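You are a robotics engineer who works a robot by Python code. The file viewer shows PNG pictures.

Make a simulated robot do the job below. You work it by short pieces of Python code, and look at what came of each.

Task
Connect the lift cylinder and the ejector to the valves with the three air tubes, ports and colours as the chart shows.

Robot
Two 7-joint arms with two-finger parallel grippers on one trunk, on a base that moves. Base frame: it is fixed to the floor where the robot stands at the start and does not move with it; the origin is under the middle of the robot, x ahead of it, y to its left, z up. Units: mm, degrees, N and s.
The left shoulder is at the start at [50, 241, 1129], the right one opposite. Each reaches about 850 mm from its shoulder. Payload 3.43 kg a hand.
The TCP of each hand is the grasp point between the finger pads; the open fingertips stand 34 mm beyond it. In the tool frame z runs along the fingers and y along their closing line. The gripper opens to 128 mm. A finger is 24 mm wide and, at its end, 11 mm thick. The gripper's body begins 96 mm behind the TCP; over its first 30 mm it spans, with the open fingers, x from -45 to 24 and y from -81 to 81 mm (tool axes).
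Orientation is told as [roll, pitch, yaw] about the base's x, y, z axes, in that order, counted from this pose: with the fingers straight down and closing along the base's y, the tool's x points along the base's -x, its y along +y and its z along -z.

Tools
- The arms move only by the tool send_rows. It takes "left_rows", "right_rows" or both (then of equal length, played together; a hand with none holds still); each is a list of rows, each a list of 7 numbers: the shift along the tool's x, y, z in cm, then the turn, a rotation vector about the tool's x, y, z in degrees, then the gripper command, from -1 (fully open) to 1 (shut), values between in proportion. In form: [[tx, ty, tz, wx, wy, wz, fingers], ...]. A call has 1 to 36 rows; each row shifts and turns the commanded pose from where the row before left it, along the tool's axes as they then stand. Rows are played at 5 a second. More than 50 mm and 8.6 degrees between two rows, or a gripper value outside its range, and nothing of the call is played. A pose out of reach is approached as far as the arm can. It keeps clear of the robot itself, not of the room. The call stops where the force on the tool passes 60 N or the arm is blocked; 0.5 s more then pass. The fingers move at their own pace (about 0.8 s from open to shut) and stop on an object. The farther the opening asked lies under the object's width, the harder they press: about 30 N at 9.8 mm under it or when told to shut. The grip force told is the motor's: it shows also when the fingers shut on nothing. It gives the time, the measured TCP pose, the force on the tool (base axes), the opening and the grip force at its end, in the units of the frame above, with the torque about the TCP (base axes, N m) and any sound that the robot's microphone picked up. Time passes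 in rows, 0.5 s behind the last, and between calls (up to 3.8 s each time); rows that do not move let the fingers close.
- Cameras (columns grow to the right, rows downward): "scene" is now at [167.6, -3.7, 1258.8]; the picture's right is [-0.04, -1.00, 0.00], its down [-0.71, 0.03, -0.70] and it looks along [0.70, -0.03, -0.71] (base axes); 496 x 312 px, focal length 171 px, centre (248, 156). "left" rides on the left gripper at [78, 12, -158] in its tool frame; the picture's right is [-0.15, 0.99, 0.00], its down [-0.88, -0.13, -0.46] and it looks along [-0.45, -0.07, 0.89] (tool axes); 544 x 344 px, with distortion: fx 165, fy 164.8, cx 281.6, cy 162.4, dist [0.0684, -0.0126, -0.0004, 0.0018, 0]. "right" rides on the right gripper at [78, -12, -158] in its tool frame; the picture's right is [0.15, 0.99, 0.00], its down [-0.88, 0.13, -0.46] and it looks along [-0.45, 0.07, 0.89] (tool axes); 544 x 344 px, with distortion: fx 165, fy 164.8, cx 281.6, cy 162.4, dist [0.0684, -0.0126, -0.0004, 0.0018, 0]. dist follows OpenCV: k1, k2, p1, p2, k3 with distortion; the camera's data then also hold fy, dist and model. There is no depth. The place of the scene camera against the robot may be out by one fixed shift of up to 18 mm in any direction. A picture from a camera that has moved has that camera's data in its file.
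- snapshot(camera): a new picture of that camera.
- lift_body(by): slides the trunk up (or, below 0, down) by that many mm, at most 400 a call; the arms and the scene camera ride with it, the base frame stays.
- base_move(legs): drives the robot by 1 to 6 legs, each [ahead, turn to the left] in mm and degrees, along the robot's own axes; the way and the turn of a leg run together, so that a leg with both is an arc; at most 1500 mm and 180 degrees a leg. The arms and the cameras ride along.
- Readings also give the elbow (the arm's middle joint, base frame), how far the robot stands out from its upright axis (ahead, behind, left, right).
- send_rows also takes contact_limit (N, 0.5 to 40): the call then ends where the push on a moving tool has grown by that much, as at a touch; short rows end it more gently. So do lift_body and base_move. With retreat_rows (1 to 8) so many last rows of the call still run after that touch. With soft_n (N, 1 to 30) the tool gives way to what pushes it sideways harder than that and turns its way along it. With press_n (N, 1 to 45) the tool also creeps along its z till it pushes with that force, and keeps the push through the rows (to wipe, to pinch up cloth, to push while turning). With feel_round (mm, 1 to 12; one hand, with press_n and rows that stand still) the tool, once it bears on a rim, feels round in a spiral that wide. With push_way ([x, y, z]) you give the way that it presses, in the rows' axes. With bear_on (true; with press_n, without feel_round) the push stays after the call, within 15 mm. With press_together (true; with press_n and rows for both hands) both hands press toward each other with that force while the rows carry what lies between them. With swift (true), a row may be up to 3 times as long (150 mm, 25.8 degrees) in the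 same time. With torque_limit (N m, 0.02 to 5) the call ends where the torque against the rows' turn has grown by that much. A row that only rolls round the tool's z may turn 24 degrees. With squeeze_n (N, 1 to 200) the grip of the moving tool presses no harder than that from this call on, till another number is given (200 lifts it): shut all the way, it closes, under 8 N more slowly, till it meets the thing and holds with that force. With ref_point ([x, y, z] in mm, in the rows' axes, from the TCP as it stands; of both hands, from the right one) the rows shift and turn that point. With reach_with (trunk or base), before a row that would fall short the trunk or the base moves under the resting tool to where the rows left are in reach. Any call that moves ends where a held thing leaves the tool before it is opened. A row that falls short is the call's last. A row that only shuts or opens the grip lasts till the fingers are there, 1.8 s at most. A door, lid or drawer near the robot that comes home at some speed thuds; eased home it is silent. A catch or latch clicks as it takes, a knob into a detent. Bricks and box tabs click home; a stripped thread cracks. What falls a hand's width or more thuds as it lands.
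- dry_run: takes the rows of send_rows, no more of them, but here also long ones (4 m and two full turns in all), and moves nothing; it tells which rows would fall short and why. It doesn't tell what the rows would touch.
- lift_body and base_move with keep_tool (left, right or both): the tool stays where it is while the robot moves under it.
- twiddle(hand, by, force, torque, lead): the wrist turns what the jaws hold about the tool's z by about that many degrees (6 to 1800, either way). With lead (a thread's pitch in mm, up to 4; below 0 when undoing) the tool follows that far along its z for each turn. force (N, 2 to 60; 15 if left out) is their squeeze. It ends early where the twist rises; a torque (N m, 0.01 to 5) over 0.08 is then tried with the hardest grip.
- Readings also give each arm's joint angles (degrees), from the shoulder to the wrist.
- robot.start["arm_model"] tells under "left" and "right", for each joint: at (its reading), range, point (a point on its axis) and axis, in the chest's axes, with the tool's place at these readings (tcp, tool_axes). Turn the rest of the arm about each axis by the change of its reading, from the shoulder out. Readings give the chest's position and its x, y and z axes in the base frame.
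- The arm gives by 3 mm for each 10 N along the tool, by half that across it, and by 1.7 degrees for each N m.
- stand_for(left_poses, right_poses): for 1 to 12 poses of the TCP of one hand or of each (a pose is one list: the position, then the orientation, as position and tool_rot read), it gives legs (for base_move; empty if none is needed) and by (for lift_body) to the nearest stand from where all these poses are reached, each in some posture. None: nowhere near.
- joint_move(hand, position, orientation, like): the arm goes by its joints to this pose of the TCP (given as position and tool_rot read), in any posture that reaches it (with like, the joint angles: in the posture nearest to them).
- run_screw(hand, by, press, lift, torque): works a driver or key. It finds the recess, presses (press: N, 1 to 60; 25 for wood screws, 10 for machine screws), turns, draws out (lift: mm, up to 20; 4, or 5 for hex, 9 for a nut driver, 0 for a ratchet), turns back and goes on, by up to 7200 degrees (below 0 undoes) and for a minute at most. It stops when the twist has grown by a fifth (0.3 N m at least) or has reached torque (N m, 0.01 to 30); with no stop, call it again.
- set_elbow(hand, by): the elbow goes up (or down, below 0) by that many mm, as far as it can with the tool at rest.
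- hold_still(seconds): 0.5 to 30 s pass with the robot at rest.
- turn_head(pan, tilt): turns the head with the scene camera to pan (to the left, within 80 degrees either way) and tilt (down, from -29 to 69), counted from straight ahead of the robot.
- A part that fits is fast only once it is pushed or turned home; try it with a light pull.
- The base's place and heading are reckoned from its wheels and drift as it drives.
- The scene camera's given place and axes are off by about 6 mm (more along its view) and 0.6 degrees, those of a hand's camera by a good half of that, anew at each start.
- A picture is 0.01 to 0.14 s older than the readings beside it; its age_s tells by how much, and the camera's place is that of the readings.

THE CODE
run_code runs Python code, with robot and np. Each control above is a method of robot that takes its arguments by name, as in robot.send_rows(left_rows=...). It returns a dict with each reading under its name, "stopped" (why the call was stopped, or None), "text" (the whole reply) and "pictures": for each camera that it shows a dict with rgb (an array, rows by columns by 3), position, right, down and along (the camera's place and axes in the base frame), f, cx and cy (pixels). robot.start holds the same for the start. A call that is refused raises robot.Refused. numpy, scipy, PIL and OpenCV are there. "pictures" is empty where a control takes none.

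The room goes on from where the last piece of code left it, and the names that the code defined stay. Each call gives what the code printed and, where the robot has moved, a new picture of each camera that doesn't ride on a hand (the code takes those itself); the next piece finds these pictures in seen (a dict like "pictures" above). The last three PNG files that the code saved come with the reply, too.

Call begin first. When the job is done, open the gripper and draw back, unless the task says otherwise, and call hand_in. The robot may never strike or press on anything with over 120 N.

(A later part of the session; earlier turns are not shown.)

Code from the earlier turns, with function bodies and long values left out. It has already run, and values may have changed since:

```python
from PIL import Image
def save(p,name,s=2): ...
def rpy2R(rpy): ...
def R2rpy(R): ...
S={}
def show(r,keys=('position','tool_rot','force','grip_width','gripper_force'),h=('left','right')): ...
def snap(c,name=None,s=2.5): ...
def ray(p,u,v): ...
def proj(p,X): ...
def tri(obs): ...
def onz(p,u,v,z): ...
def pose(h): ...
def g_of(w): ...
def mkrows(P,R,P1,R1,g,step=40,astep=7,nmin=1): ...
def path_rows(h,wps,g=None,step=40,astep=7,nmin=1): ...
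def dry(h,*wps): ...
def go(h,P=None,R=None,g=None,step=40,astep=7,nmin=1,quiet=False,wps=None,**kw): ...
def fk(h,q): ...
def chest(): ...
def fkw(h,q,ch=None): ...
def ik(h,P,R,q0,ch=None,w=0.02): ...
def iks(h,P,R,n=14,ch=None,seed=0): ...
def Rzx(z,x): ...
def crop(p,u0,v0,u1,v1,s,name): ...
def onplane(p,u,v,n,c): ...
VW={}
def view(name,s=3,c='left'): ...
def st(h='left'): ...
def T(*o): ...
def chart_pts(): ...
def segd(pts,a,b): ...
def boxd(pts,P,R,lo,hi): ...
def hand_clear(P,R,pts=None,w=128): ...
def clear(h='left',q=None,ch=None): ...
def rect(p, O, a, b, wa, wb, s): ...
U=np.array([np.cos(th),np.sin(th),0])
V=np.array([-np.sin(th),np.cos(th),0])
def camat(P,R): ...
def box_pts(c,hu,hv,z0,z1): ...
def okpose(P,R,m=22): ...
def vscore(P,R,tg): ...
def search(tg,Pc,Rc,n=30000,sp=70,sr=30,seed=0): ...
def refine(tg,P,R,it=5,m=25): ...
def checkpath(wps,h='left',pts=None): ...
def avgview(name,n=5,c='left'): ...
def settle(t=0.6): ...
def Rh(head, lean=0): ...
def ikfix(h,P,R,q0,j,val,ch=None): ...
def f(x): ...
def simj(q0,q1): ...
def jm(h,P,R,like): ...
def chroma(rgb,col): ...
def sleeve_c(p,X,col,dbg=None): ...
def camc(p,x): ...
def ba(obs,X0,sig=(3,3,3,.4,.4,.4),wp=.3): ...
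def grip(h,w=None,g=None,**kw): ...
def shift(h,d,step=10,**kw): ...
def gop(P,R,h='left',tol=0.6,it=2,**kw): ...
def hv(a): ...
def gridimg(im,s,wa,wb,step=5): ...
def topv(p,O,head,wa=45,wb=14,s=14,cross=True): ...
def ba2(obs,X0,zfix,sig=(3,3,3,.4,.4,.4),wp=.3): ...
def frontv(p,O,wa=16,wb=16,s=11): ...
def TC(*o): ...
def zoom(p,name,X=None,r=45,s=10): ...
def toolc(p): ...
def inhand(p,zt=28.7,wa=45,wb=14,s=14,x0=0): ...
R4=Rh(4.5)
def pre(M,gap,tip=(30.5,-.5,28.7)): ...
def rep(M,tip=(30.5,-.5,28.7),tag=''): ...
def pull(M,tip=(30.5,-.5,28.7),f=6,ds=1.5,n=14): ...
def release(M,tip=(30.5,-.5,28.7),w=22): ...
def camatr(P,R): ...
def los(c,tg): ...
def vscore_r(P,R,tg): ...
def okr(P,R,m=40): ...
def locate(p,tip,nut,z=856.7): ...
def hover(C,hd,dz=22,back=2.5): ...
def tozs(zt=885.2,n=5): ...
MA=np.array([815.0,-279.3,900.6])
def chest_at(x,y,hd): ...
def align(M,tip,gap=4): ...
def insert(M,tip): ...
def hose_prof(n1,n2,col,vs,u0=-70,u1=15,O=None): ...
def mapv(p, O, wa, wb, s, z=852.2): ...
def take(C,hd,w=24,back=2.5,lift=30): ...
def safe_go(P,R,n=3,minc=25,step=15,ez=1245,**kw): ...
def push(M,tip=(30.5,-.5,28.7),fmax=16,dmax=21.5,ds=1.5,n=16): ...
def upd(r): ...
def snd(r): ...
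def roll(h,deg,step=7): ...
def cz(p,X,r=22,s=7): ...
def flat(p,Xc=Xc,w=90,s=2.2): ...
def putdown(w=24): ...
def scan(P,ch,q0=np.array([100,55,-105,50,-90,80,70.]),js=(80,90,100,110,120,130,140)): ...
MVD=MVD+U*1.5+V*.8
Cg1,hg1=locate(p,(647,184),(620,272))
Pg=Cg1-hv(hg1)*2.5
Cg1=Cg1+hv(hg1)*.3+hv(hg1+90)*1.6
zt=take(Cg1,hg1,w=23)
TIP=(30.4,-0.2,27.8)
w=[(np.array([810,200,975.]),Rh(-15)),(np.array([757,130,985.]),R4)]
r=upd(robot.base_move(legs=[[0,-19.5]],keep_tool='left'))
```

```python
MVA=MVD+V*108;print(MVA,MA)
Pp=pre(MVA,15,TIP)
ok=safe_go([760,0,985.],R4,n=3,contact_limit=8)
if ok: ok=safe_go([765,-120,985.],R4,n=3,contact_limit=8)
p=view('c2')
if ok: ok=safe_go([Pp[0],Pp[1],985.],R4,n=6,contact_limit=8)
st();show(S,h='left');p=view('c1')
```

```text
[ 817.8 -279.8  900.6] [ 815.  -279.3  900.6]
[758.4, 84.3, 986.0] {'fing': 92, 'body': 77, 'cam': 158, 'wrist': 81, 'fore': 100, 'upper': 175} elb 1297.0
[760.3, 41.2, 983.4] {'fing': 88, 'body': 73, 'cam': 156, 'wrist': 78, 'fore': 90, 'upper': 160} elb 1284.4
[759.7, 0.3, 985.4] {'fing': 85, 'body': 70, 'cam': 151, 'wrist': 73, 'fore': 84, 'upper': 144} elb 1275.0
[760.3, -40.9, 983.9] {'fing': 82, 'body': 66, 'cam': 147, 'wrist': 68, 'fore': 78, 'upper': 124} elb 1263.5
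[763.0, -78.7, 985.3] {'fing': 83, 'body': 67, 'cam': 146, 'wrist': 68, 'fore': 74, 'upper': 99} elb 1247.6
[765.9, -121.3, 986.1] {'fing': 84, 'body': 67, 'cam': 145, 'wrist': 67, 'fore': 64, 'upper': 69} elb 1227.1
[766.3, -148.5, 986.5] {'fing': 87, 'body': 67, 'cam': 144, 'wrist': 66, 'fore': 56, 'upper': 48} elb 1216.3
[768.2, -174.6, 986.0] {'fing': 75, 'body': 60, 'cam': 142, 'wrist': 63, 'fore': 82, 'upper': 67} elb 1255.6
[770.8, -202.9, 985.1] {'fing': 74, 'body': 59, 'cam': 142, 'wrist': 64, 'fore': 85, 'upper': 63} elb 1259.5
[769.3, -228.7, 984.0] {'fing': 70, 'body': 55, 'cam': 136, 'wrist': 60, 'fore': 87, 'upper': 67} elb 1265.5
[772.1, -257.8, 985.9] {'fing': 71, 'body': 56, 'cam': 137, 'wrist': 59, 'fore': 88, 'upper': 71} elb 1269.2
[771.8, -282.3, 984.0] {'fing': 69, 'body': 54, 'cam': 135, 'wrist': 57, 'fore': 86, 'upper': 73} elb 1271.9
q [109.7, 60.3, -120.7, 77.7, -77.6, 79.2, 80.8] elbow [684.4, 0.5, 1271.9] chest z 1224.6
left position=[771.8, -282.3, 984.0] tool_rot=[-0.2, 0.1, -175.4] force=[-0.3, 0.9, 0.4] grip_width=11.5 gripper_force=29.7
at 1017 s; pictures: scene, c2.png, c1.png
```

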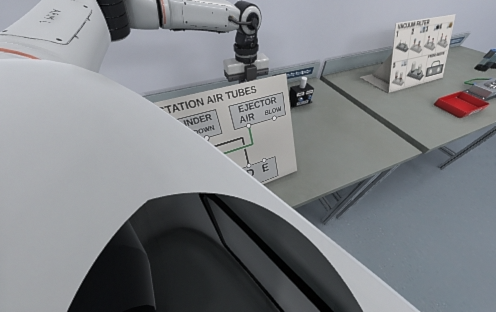

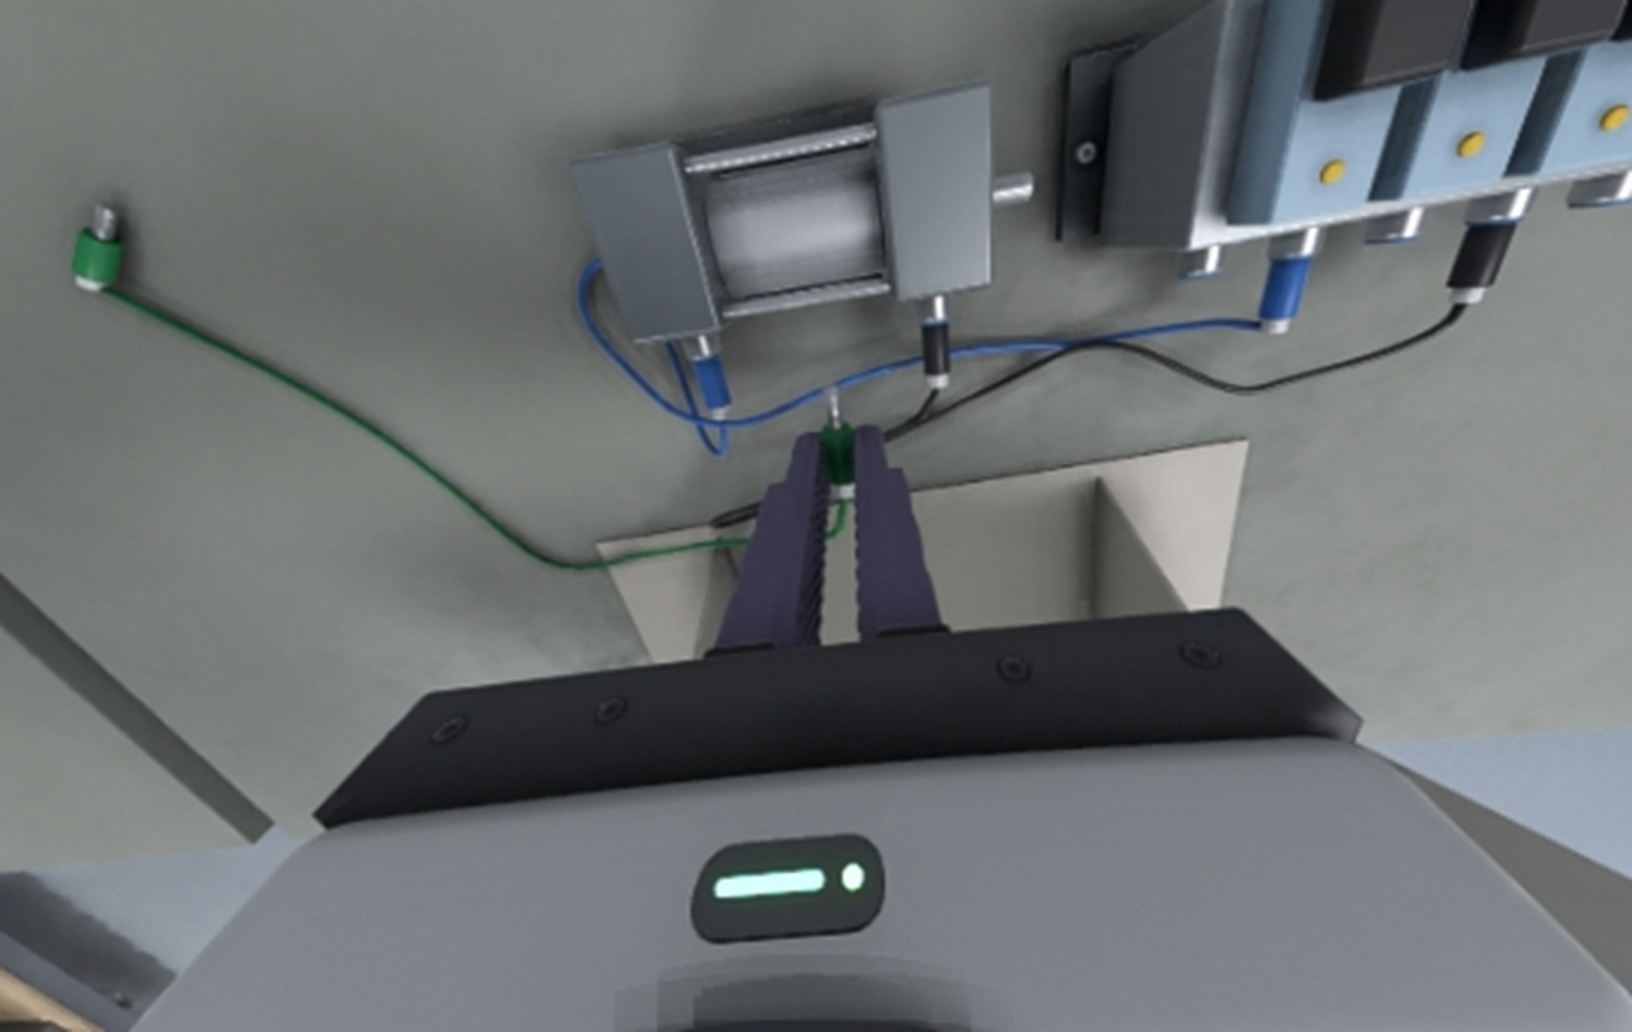

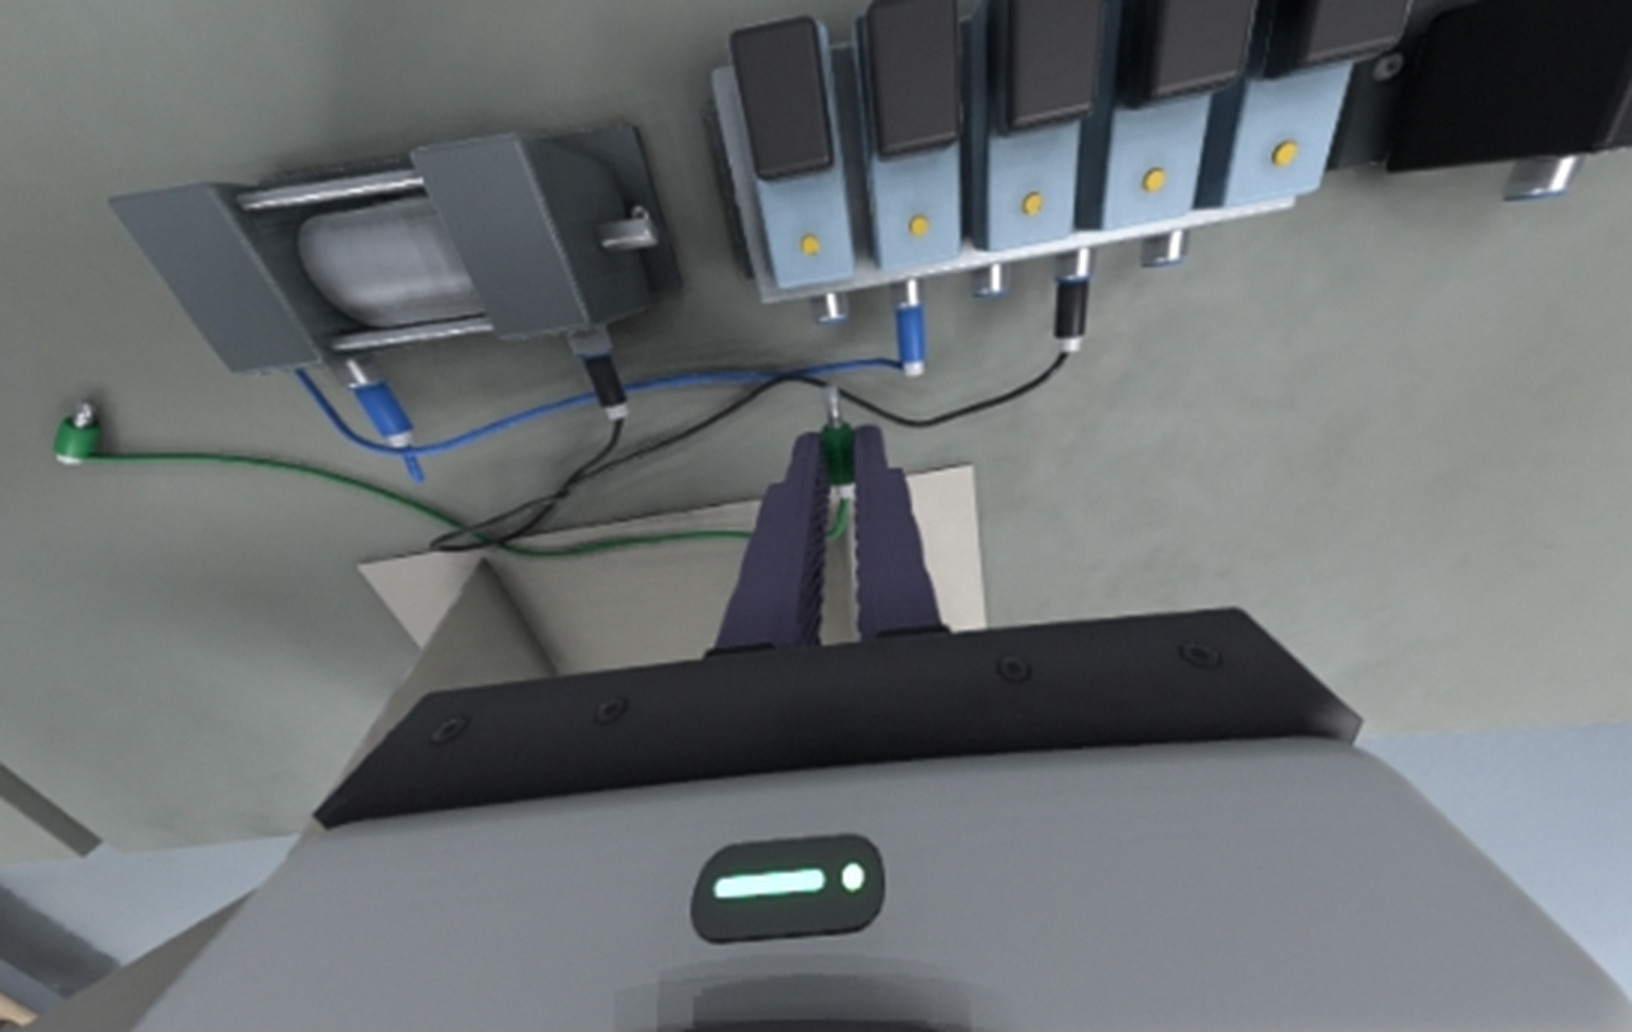

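```python
ok=safe_go(pre(MVA,15,TIP)+[0,0,12],R4,n=3,step=8,contact_limit=6);settle(1);st();show(S,h='left')
p=avgview('t',4);Image.fromarray(np.vstack([topv(p,MVA,4.5,wa=45,wb=20,s=14),inhand(p,TIP[2])])).save('c1.png')
```

```text
[771.2, -281.4, 969.7] {'fing': 67, 'body': 52, 'cam': 133, 'wrist': 55, 'fore': 77, 'upper': 69} elb 1265.1
[773.4, -282.9, 955.1] {'fing': 67, 'body': 52, 'cam': 133, 'wrist': 55, 'fore': 69, 'upper': 65} elb 1262.4
[772.6, -283.5, 938.7] {'fing': 64, 'body': 49, 'cam': 130, 'wrist': 52, 'fore': 60, 'upper': 61} elb 1254.7
q [104.0, 59.2, -121.0, 76.2, -78.2, 73.6, 80.6] elbow [682.9, -6.0, 1255.8] chest z 1224.6
left position=[772.7, -283.3, 939.1] tool_rot=[-0.1, 0.0, -175.4] force=[-0.5, -0.7, -0.9] grip_width=11.5 gripper_force=30.4
at 1022 s; pictures: scene, c1.png
```

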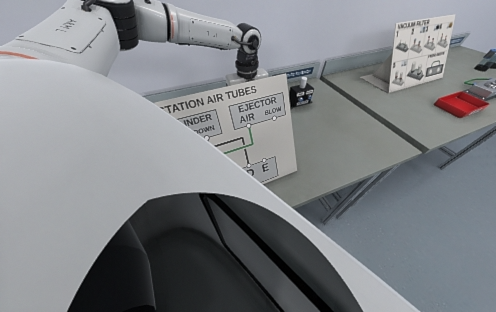

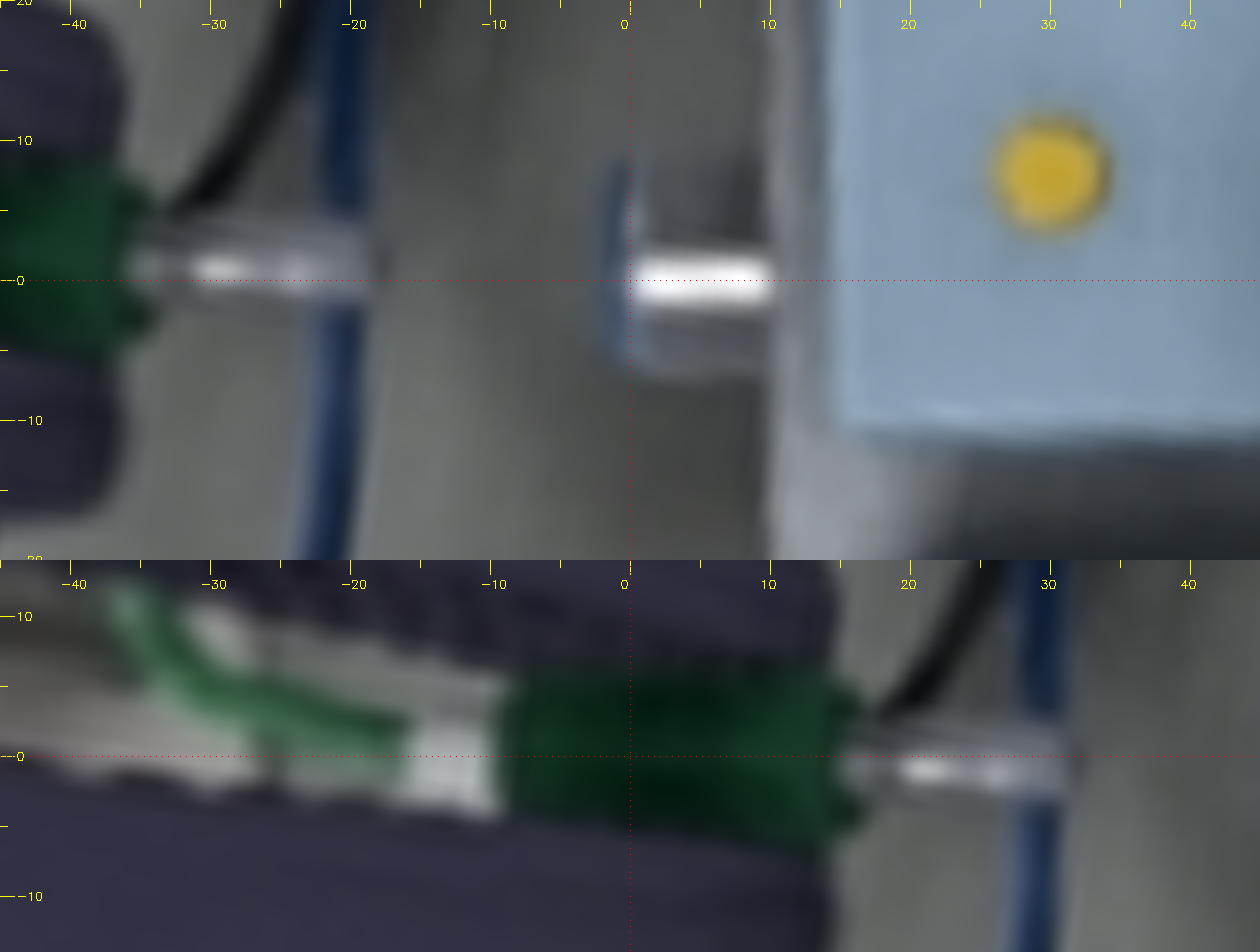

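```python
MVA=MVA-U*1.3+V*1.0
align(MVA,TIP);st()
```

```text
left position=[780.6, -280.0, 928.4] tool_rot=[0.5, -0.3, -175.4] force=[-1.0, -0.2, 0.0] grip_width=11.5 gripper_force=30.5
{'fing': 71, 'body': 56, 'cam': 137, 'wrist': 59, 'fore': 60, 'upper': 56}
 depth -5.5 v 1.3 z 0.4 F(u,v,z) -0.5 -0.4 0.2 T [0.0, 0.01, -0.03] w 11.5
q [102.1, 59.3, -120.8, 74.2, -77.8, 72.0, 78.5] elbow [683.5, -9.2, 1250.5] chest z 1224.6
at 1027 s; pictures: scene, c1.png
```

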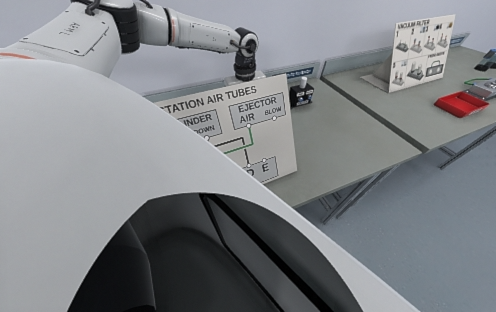

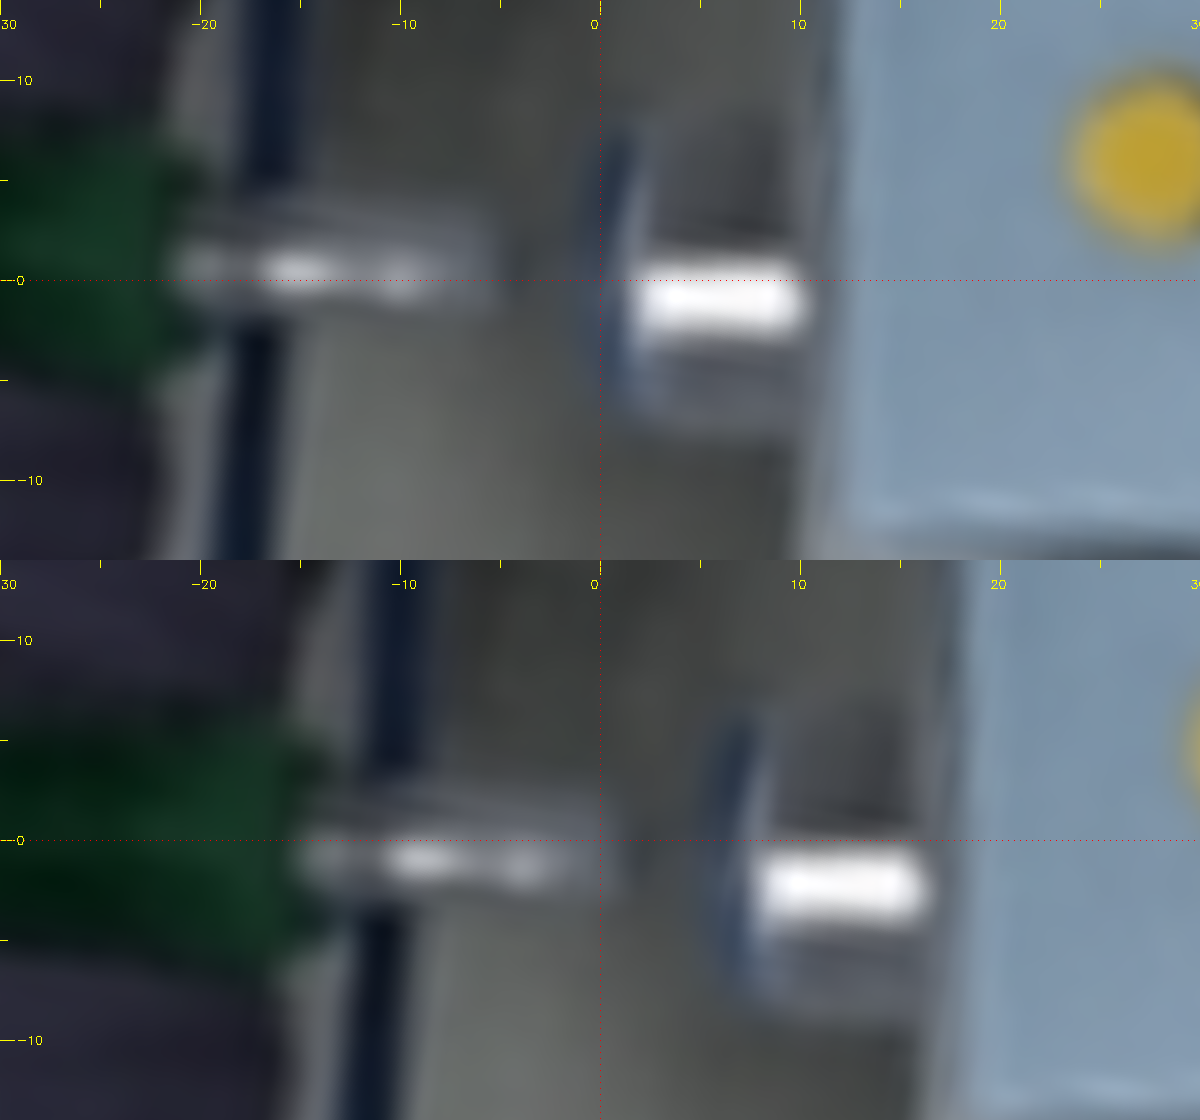

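```python
shift('left',-V*.2+U*1.0,step=.6)
insert(MVA,TIP);print(clear())
```

```text
None
 depth 6.9 v 0.7 z 0.4 F(u,v,z) -4.0 -0.2 -2.7 T [-0.04, 0.19, 0.0] w 11.5
 depth 6.9 v 0.7 z 0.4 F(u,v,z) -4.9 -0.4 -1.0 T [-0.02, 0.18, 0.02] w 11.5
 depth 8.9 v -0.1 z 0.3 F(u,v,z) -3.3 -1.1 -1.9 T [-0.02, 0.12, 0.0] w 11.5
 depth 9.1 v -0.3 z -0.6 F(u,v,z) -3.7 -0.2 -1.3 T [-0.08, 0.1, -0.03] w 11.5
 depth 11.4 v -0.3 z -0.4 F(u,v,z) -5.0 -0.1 -1.6 T [-0.06, 0.16, 0.02] w 11.5
 depth 11.6 v 0.2 z 0.1 F(u,v,z) -7.4 0.6 0.3 T [0.0, 0.17, 0.08] w 11.5
 depth 12.6 v 0.8 z -0.3 F(u,v,z) -8.7 0.2 0.2 T [-0.02, 0.27, -0.01] w 11.5
 depth 12.7 v 0.6 z -0.5 F(u,v,z) -11.5 0.4 0.2 T [0.0, 0.26, 0.02] w 11.5
 depth 13.0 v -0.1 z -0.1 F(u,v,z) -12.7 0.2 0.3 T [-0.02, 0.38, 0.0] w 11.5
>> heard: snap
 depth 17.7 v 0.2 z -0.6 F(u,v,z) -9.7 -0.3 0.1 T [-0.04, 0.28, 0.03] w 11.5
 depth 18.0 v 0.3 z -0.6 F(u,v,z) -10.4 -0.8 -0.3 T [-0.06, 0.27, -0.01] w 11.5
 depth 17.6 v -0.2 z -0.4 F(u,v,z) -12.5 0.7 -0.5 T [-0.05, 0.29, 0.01] w 11.5
 depth 18.5 v 0.2 z 0.4 F(u,v,z) -15.9 2.3 -0.6 T [0.01, 0.4, 0.03] w 11.5
 depth 18.4 v -0.2 z 0.6 F(u,v,z) -19.0 1.9 -0.7 T [0.03, 0.49, 0.07] w 11.5
{'fing': 91, 'body': 79, 'cam': 161, 'wrist': 84, 'fore': 65, 'upper': 53}
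at 1049 s; pictures: scene, c1.png
```

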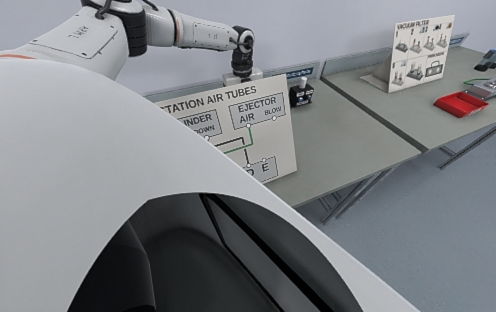

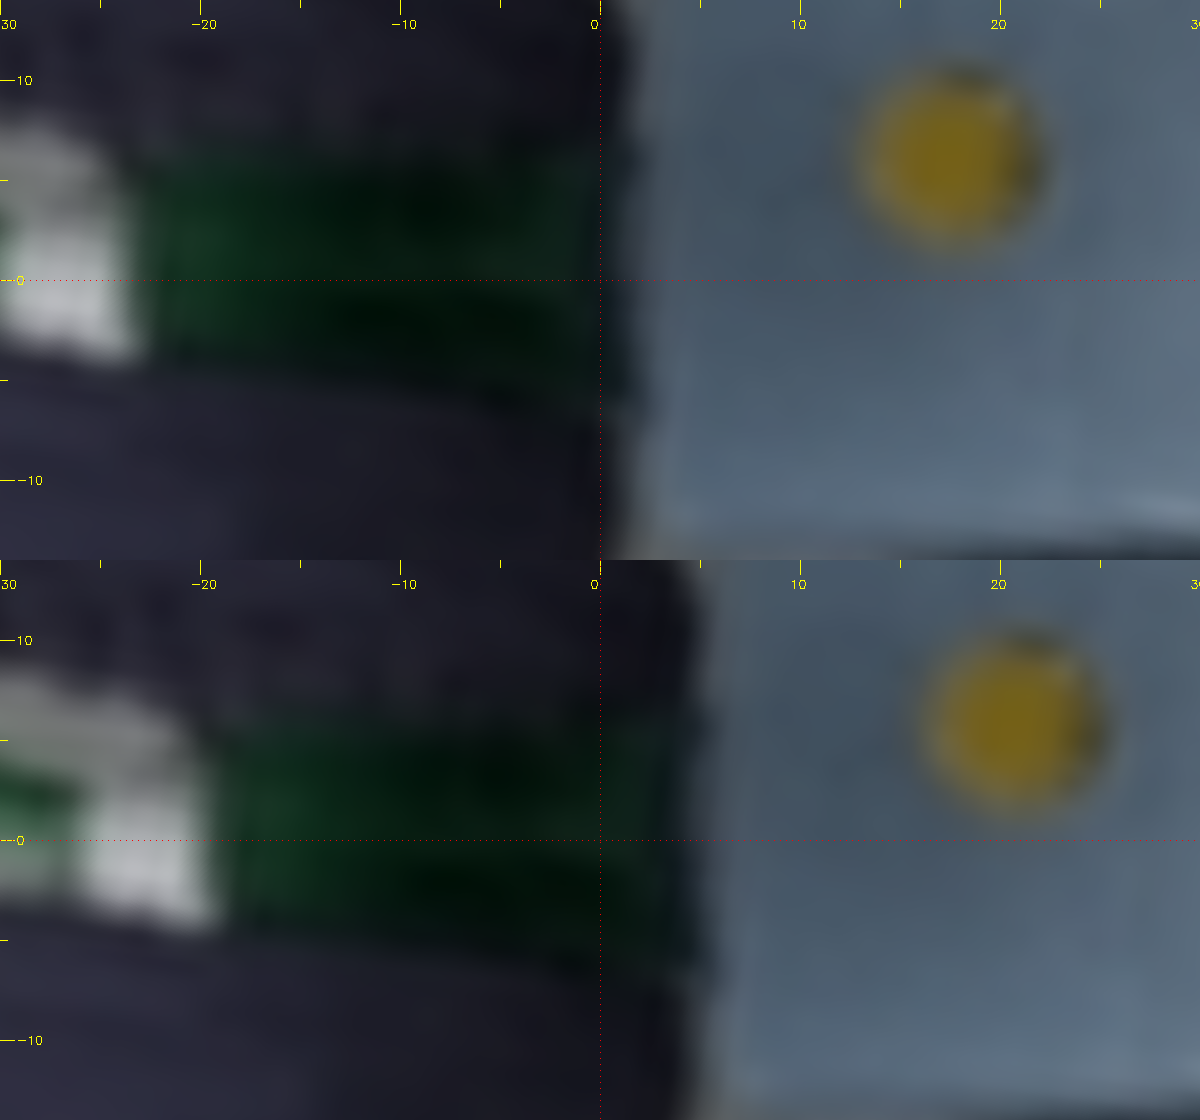

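```python
shift('left',-U*6,step=1)
d,F=pull(MVA,TIP,f=6,ds=1.5)
if d>14:
    release(MVA,TIP)
    ok=safe_go([772,-280,985.],R4,n=1,contact_limit=8);settle(.6)
    p=avgview('t',4);Image.fromarray(topv(p,MVA,4.5,wa=45,wb=14,s=12)).save('c2.png')
print(clear());st();p=view('c1')
```

```text
pull depth 17.2 v -0.1 z -0.1 F(u,v,z) -5.5 -1.4 -0.9 T [-0.06, 0.18, 0.02] w 11.5
pull depth 17.7 v 0.1 z -0.3 F(u,v,z) -0.9 -2.1 -2.2 T [-0.05, 0.14, -0.05] w 11.5
pull depth 17.2 v 0.1 z -0.2 F(u,v,z) 1.0 -1.2 -2.4 T [-0.06, 0.03, -0.04] w 11.5
pull depth 16.6 v 0.1 z -0.5 F(u,v,z) 3.2 -0.4 0.7 T [-0.01, -0.03, -0.01] w 11.5
pull depth 16.2 v -0.2 z -0.4 F(u,v,z) 6.3 -2.7 -2.2 T [-0.09, -0.12, -0.02] w 11.5
 depth 16.2 v -0.2 z -0.4 F(u,v,z) 7.0 -2.9 -2.3 T [-0.08, -0.11, -0.06] w 11.5
eased depth 16.9 v 0.0 z -0.3 F(u,v,z) 1.7 -1.8 1.1 T [-0.06, -0.11, 0.02] w 11.5
left position=[802.7, -279.6, 927.4] tool_rot=[0.5, 0.0, -175.5] force=[-0.6, 0.6, -0.1] grip_width=21.8 gripper_force=0.0
None
None
left position=[801.9, -278.8, 974.1] tool_rot=[0.5, 0.0, -175.5] force=[0.0, -0.2, 0.1] grip_width=21.8 gripper_force=0.0
[769.3, -277.9, 982.3] {'fing': 66, 'body': 51, 'cam': 132, 'wrist': 54, 'fore': 84, 'upper': 73} elb 1270.1
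{'fing': 68, 'body': 52, 'cam': 133, 'wrist': 55, 'fore': 85, 'upper': 73}
q [107.3, 61.2, -117.8, 78.6, -79.5, 79.4, 81.7] elbow [684.6, 4.2, 1270.1] chest z 1230.5
at 1067 s; pictures: scene, c2.png, c1.png
```

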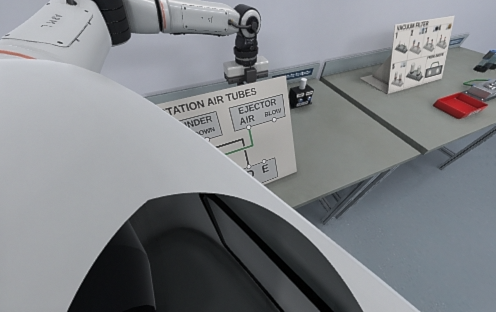

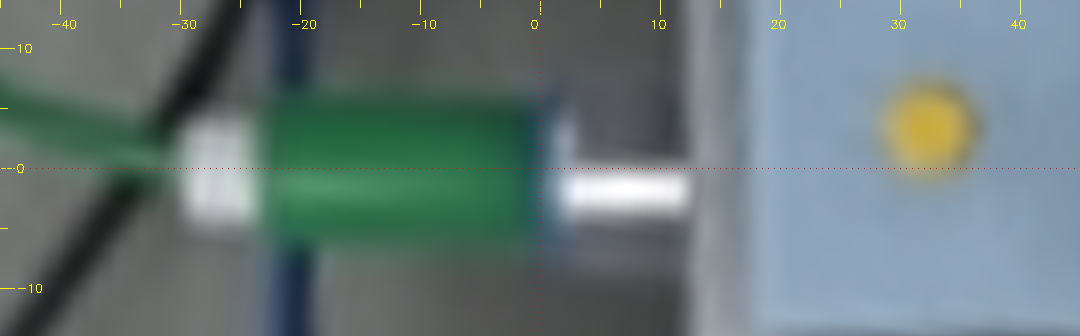

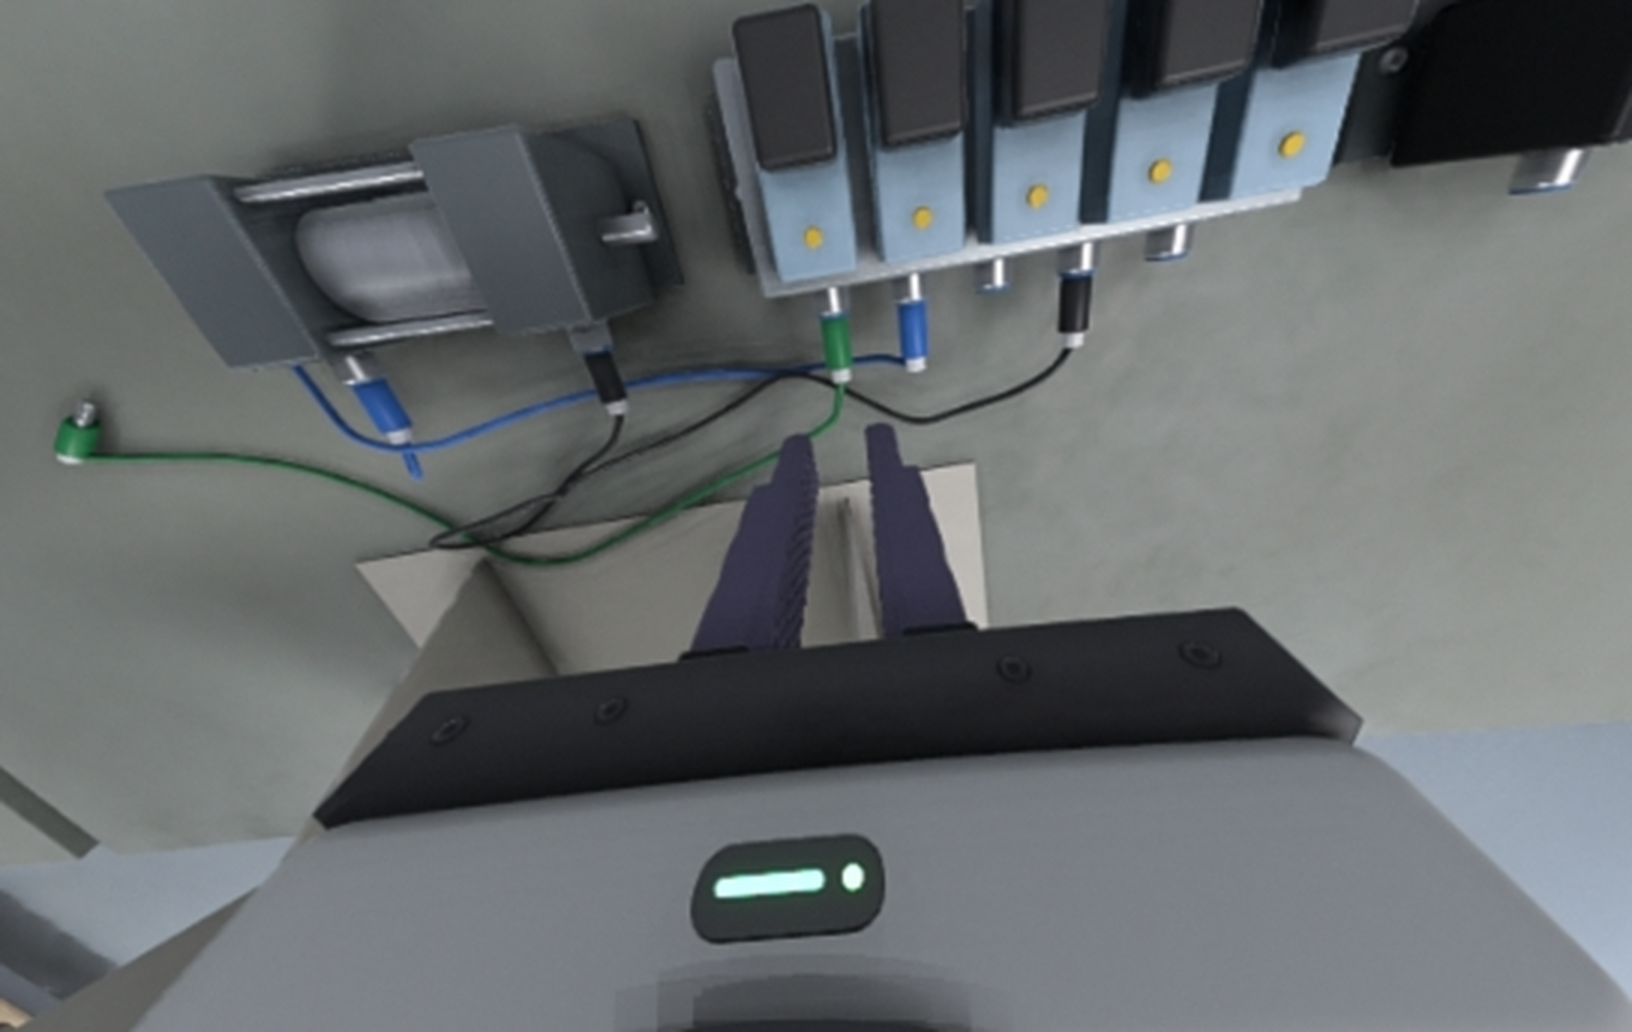

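```python
def safe_go(P,R,n=3,minc=25,step=15,ez=1245,**kw):
    P0,_=pose('left');P=np.array(P,float);n=max(n,int(np.ceil(np.linalg.norm(P-P0)/45)))
    for a in np.linspace(0,1,n+1)[1:]:
        r=go('left',P0+(P-P0)*a,R,step=step,quiet=True,**kw);c=clear();q=S['left_joint angles']
        if min(c['fore'],c['upper'])<75 and S['left_elbow'][2]<ez and ((q[1]<84 and q[2]>-135) or (q[1]>96 and q[0]>70)):
            upd(robot.set_elbow(hand='left',by=min(50 if q[1]<84 else 30,ez+20-S['left_elbow'][2])));c=clear()
        print(S['left_position'],c,'elb',S['left_elbow'][2])
        if r['stopped'] or min(c.values())<minc: print('halt');return False
    return True
ok=safe_go([765,-140,985.],R4,n=5,contact_limit=8);settle(.6);pa=avgview('xa',4)
if ok: ok=safe_go([758,-20,985.],R4,n=4,contact_limit=8);settle(.6);pb=avgview('xb',4)
if ok: ok=safe_go([755,100,985.],R4,n=3,contact_limit=8);settle(.6);pc=avgview('xc',4)
st()
def cr(p,x0,y0,x1,y1,s=6): return np.array(Image.fromarray(p['rgb'][y0:y1,x0:x1]).resize(((x1-x0)*s,(y1-y0)*s),Image.BICUBIC))
Image.fromarray(cr(pa,150,110,380,210)).save('c1.png');Image.fromarray(cr(pb,220,110,450,210)).save('c2.png');save(pc,'c3.png',3)
```

```text
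[769.2, -252.1, 985.2] {'fing': 69, 'body': 55, 'cam': 136, 'wrist': 59, 'fore': 88, 'upper': 70} elb 1266.2
[769.2, -222.4, 981.5] {'fing': 70, 'body': 55, 'cam': 137, 'wrist': 60, 'fore': 85, 'upper': 65} elb 1260.7
[765.8, -195.3, 986.1] {'fing': 70, 'body': 55, 'cam': 138, 'wrist': 60, 'fore': 82, 'upper': 62} elb 1256.2
[767.0, -168.5, 984.6] {'fing': 75, 'body': 60, 'cam': 140, 'wrist': 62, 'fore': 87, 'upper': 77} elb 1265.0
[763.3, -141.3, 984.8] {'fing': 84, 'body': 63, 'cam': 140, 'wrist': 62, 'fore': 67, 'upper': 66} elb 1235.1
[762.6, -111.4, 985.6] {'fing': 79, 'body': 64, 'cam': 142, 'wrist': 64, 'fore': 63, 'upper': 77} elb 1226.9
[761.1, -78.9, 982.3] {'fing': 79, 'body': 63, 'cam': 144, 'wrist': 65, 'fore': 71, 'upper': 100} elb 1245.6
[758.2, -51.4, 987.0] {'fing': 80, 'body': 65, 'cam': 145, 'wrist': 67, 'fore': 75, 'upper': 118} elb 1253.2
[760.4, -18.2, 983.0] {'fing': 82, 'body': 66, 'cam': 147, 'wrist': 69, 'fore': 78, 'upper': 135} elb 1262.0
[755.6, 20.4, 983.7] {'fing': 82, 'body': 67, 'cam': 148, 'wrist': 71, 'fore': 83, 'upper': 154} elb 1274.6
[757.9, 62.0, 984.3] {'fing': 87, 'body': 71, 'cam': 155, 'wrist': 76, 'fore': 92, 'upper': 170} elb 1282.0
[753.3, 100.2, 985.8] {'fing': 95, 'body': 79, 'cam': 156, 'wrist': 84, 'fore': 106, 'upper': 182} elb 1288.8
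q [71.5, 127.4, -85.4, 108.9, -82.0, 77.1, 48.2] elbow [532.8, 288.0, 1288.8] chest z 1232.7
at 1094 s; pictures: scene, c1.png, c2.png, c3.png
```

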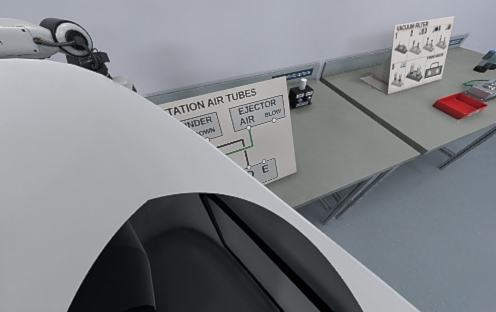

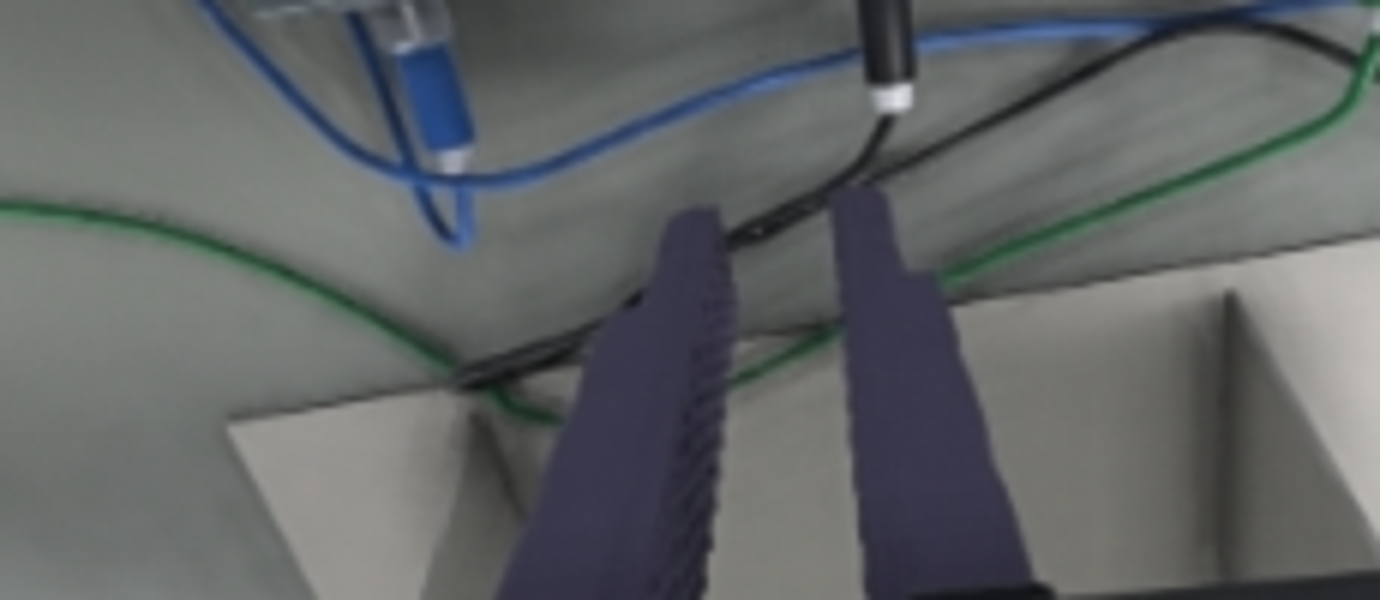

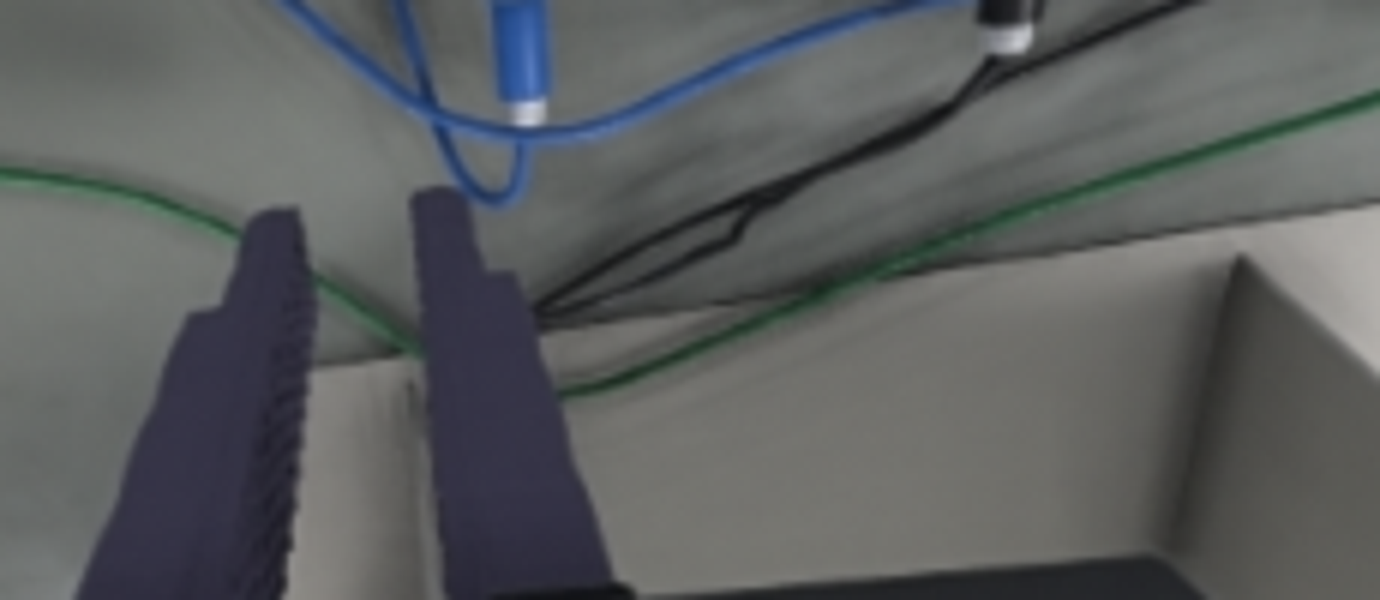

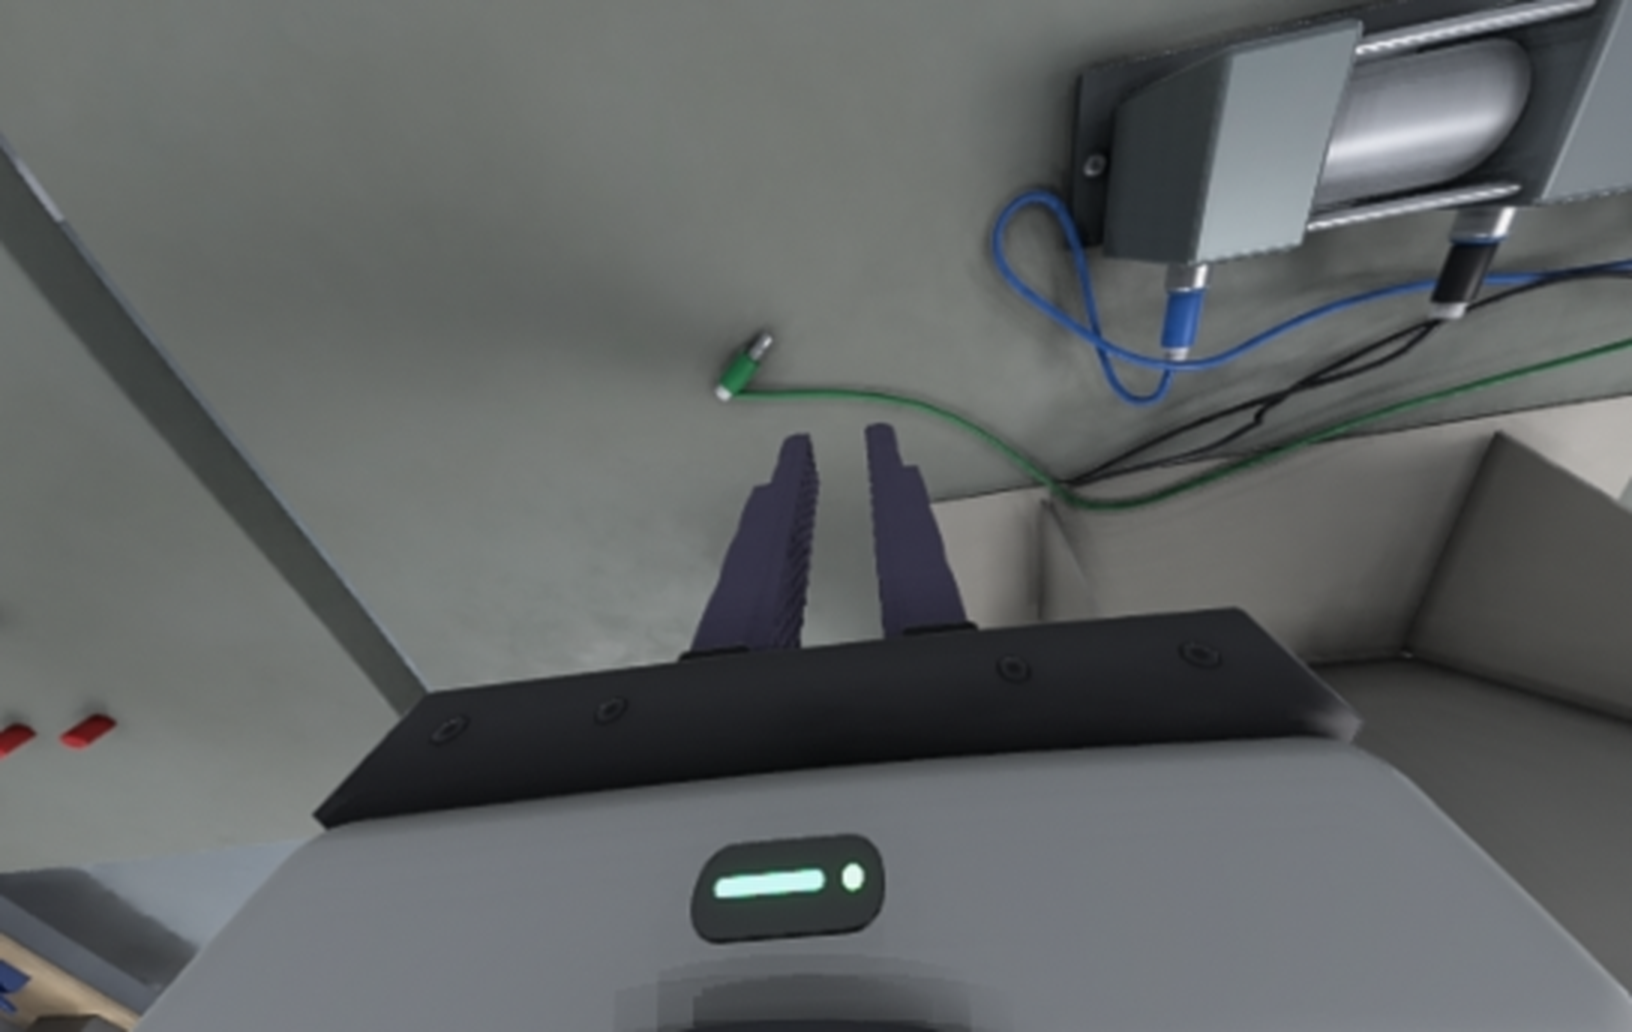

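```python
r=upd(robot.base_move(legs=[[0,15]],keep_tool='left'));print(r['stopped'],S['robot x, y, heading']);settle();st();show(S,h='left');print(clear())
p=view('c2')
Cg2,hg2=locate(VW['xc'],(768,335),(722,394));print(Cg2,hg2)
checkpath([(np.array([Cg2[0],Cg2[1],960]),Rh(hg2)),(np.array([Cg2[0],Cg2[1],886]),Rh(hg2)),(np.array([Cg2[0],Cg2[1]+15,886]),Rh(hg2+80))])
```

```text
None [139.6, -42.2, -47.5]
q [67.2, 101.7, -72.4, 104.6, -86.4, 84.4, 56.0] elbow [552.5, 320.7, 1250.7] chest z 1228.7
left position=[753.1, 101.2, 986.1] tool_rot=[0.2, -0.4, -174.8] force=[0.1, 0.3, 0.1] grip_width=21.8 gripper_force=0.1
{'fing': 98, 'body': 81, 'cam': 158, 'wrist': 85, 'fore': 107, 'upper': 198}
len 44.5 head -44.9
[763.9 158.9 856.7] -44.87338760266913
{'fing': 94, 'body': 57, 'cam': 138, 'wrist': 88, 'fore': 109, 'upper': 200, 'dev_fing': 57, 'dev_body': 108, 'dev_cam': 120, 'dev_wrist': 166, 'elbowz': 1252, 'ikok': 0} [ 61.1 104.  -88.1  96.8 -85.9  63.2  74.4]
at 1098 s; pictures: scene, c2.png
```

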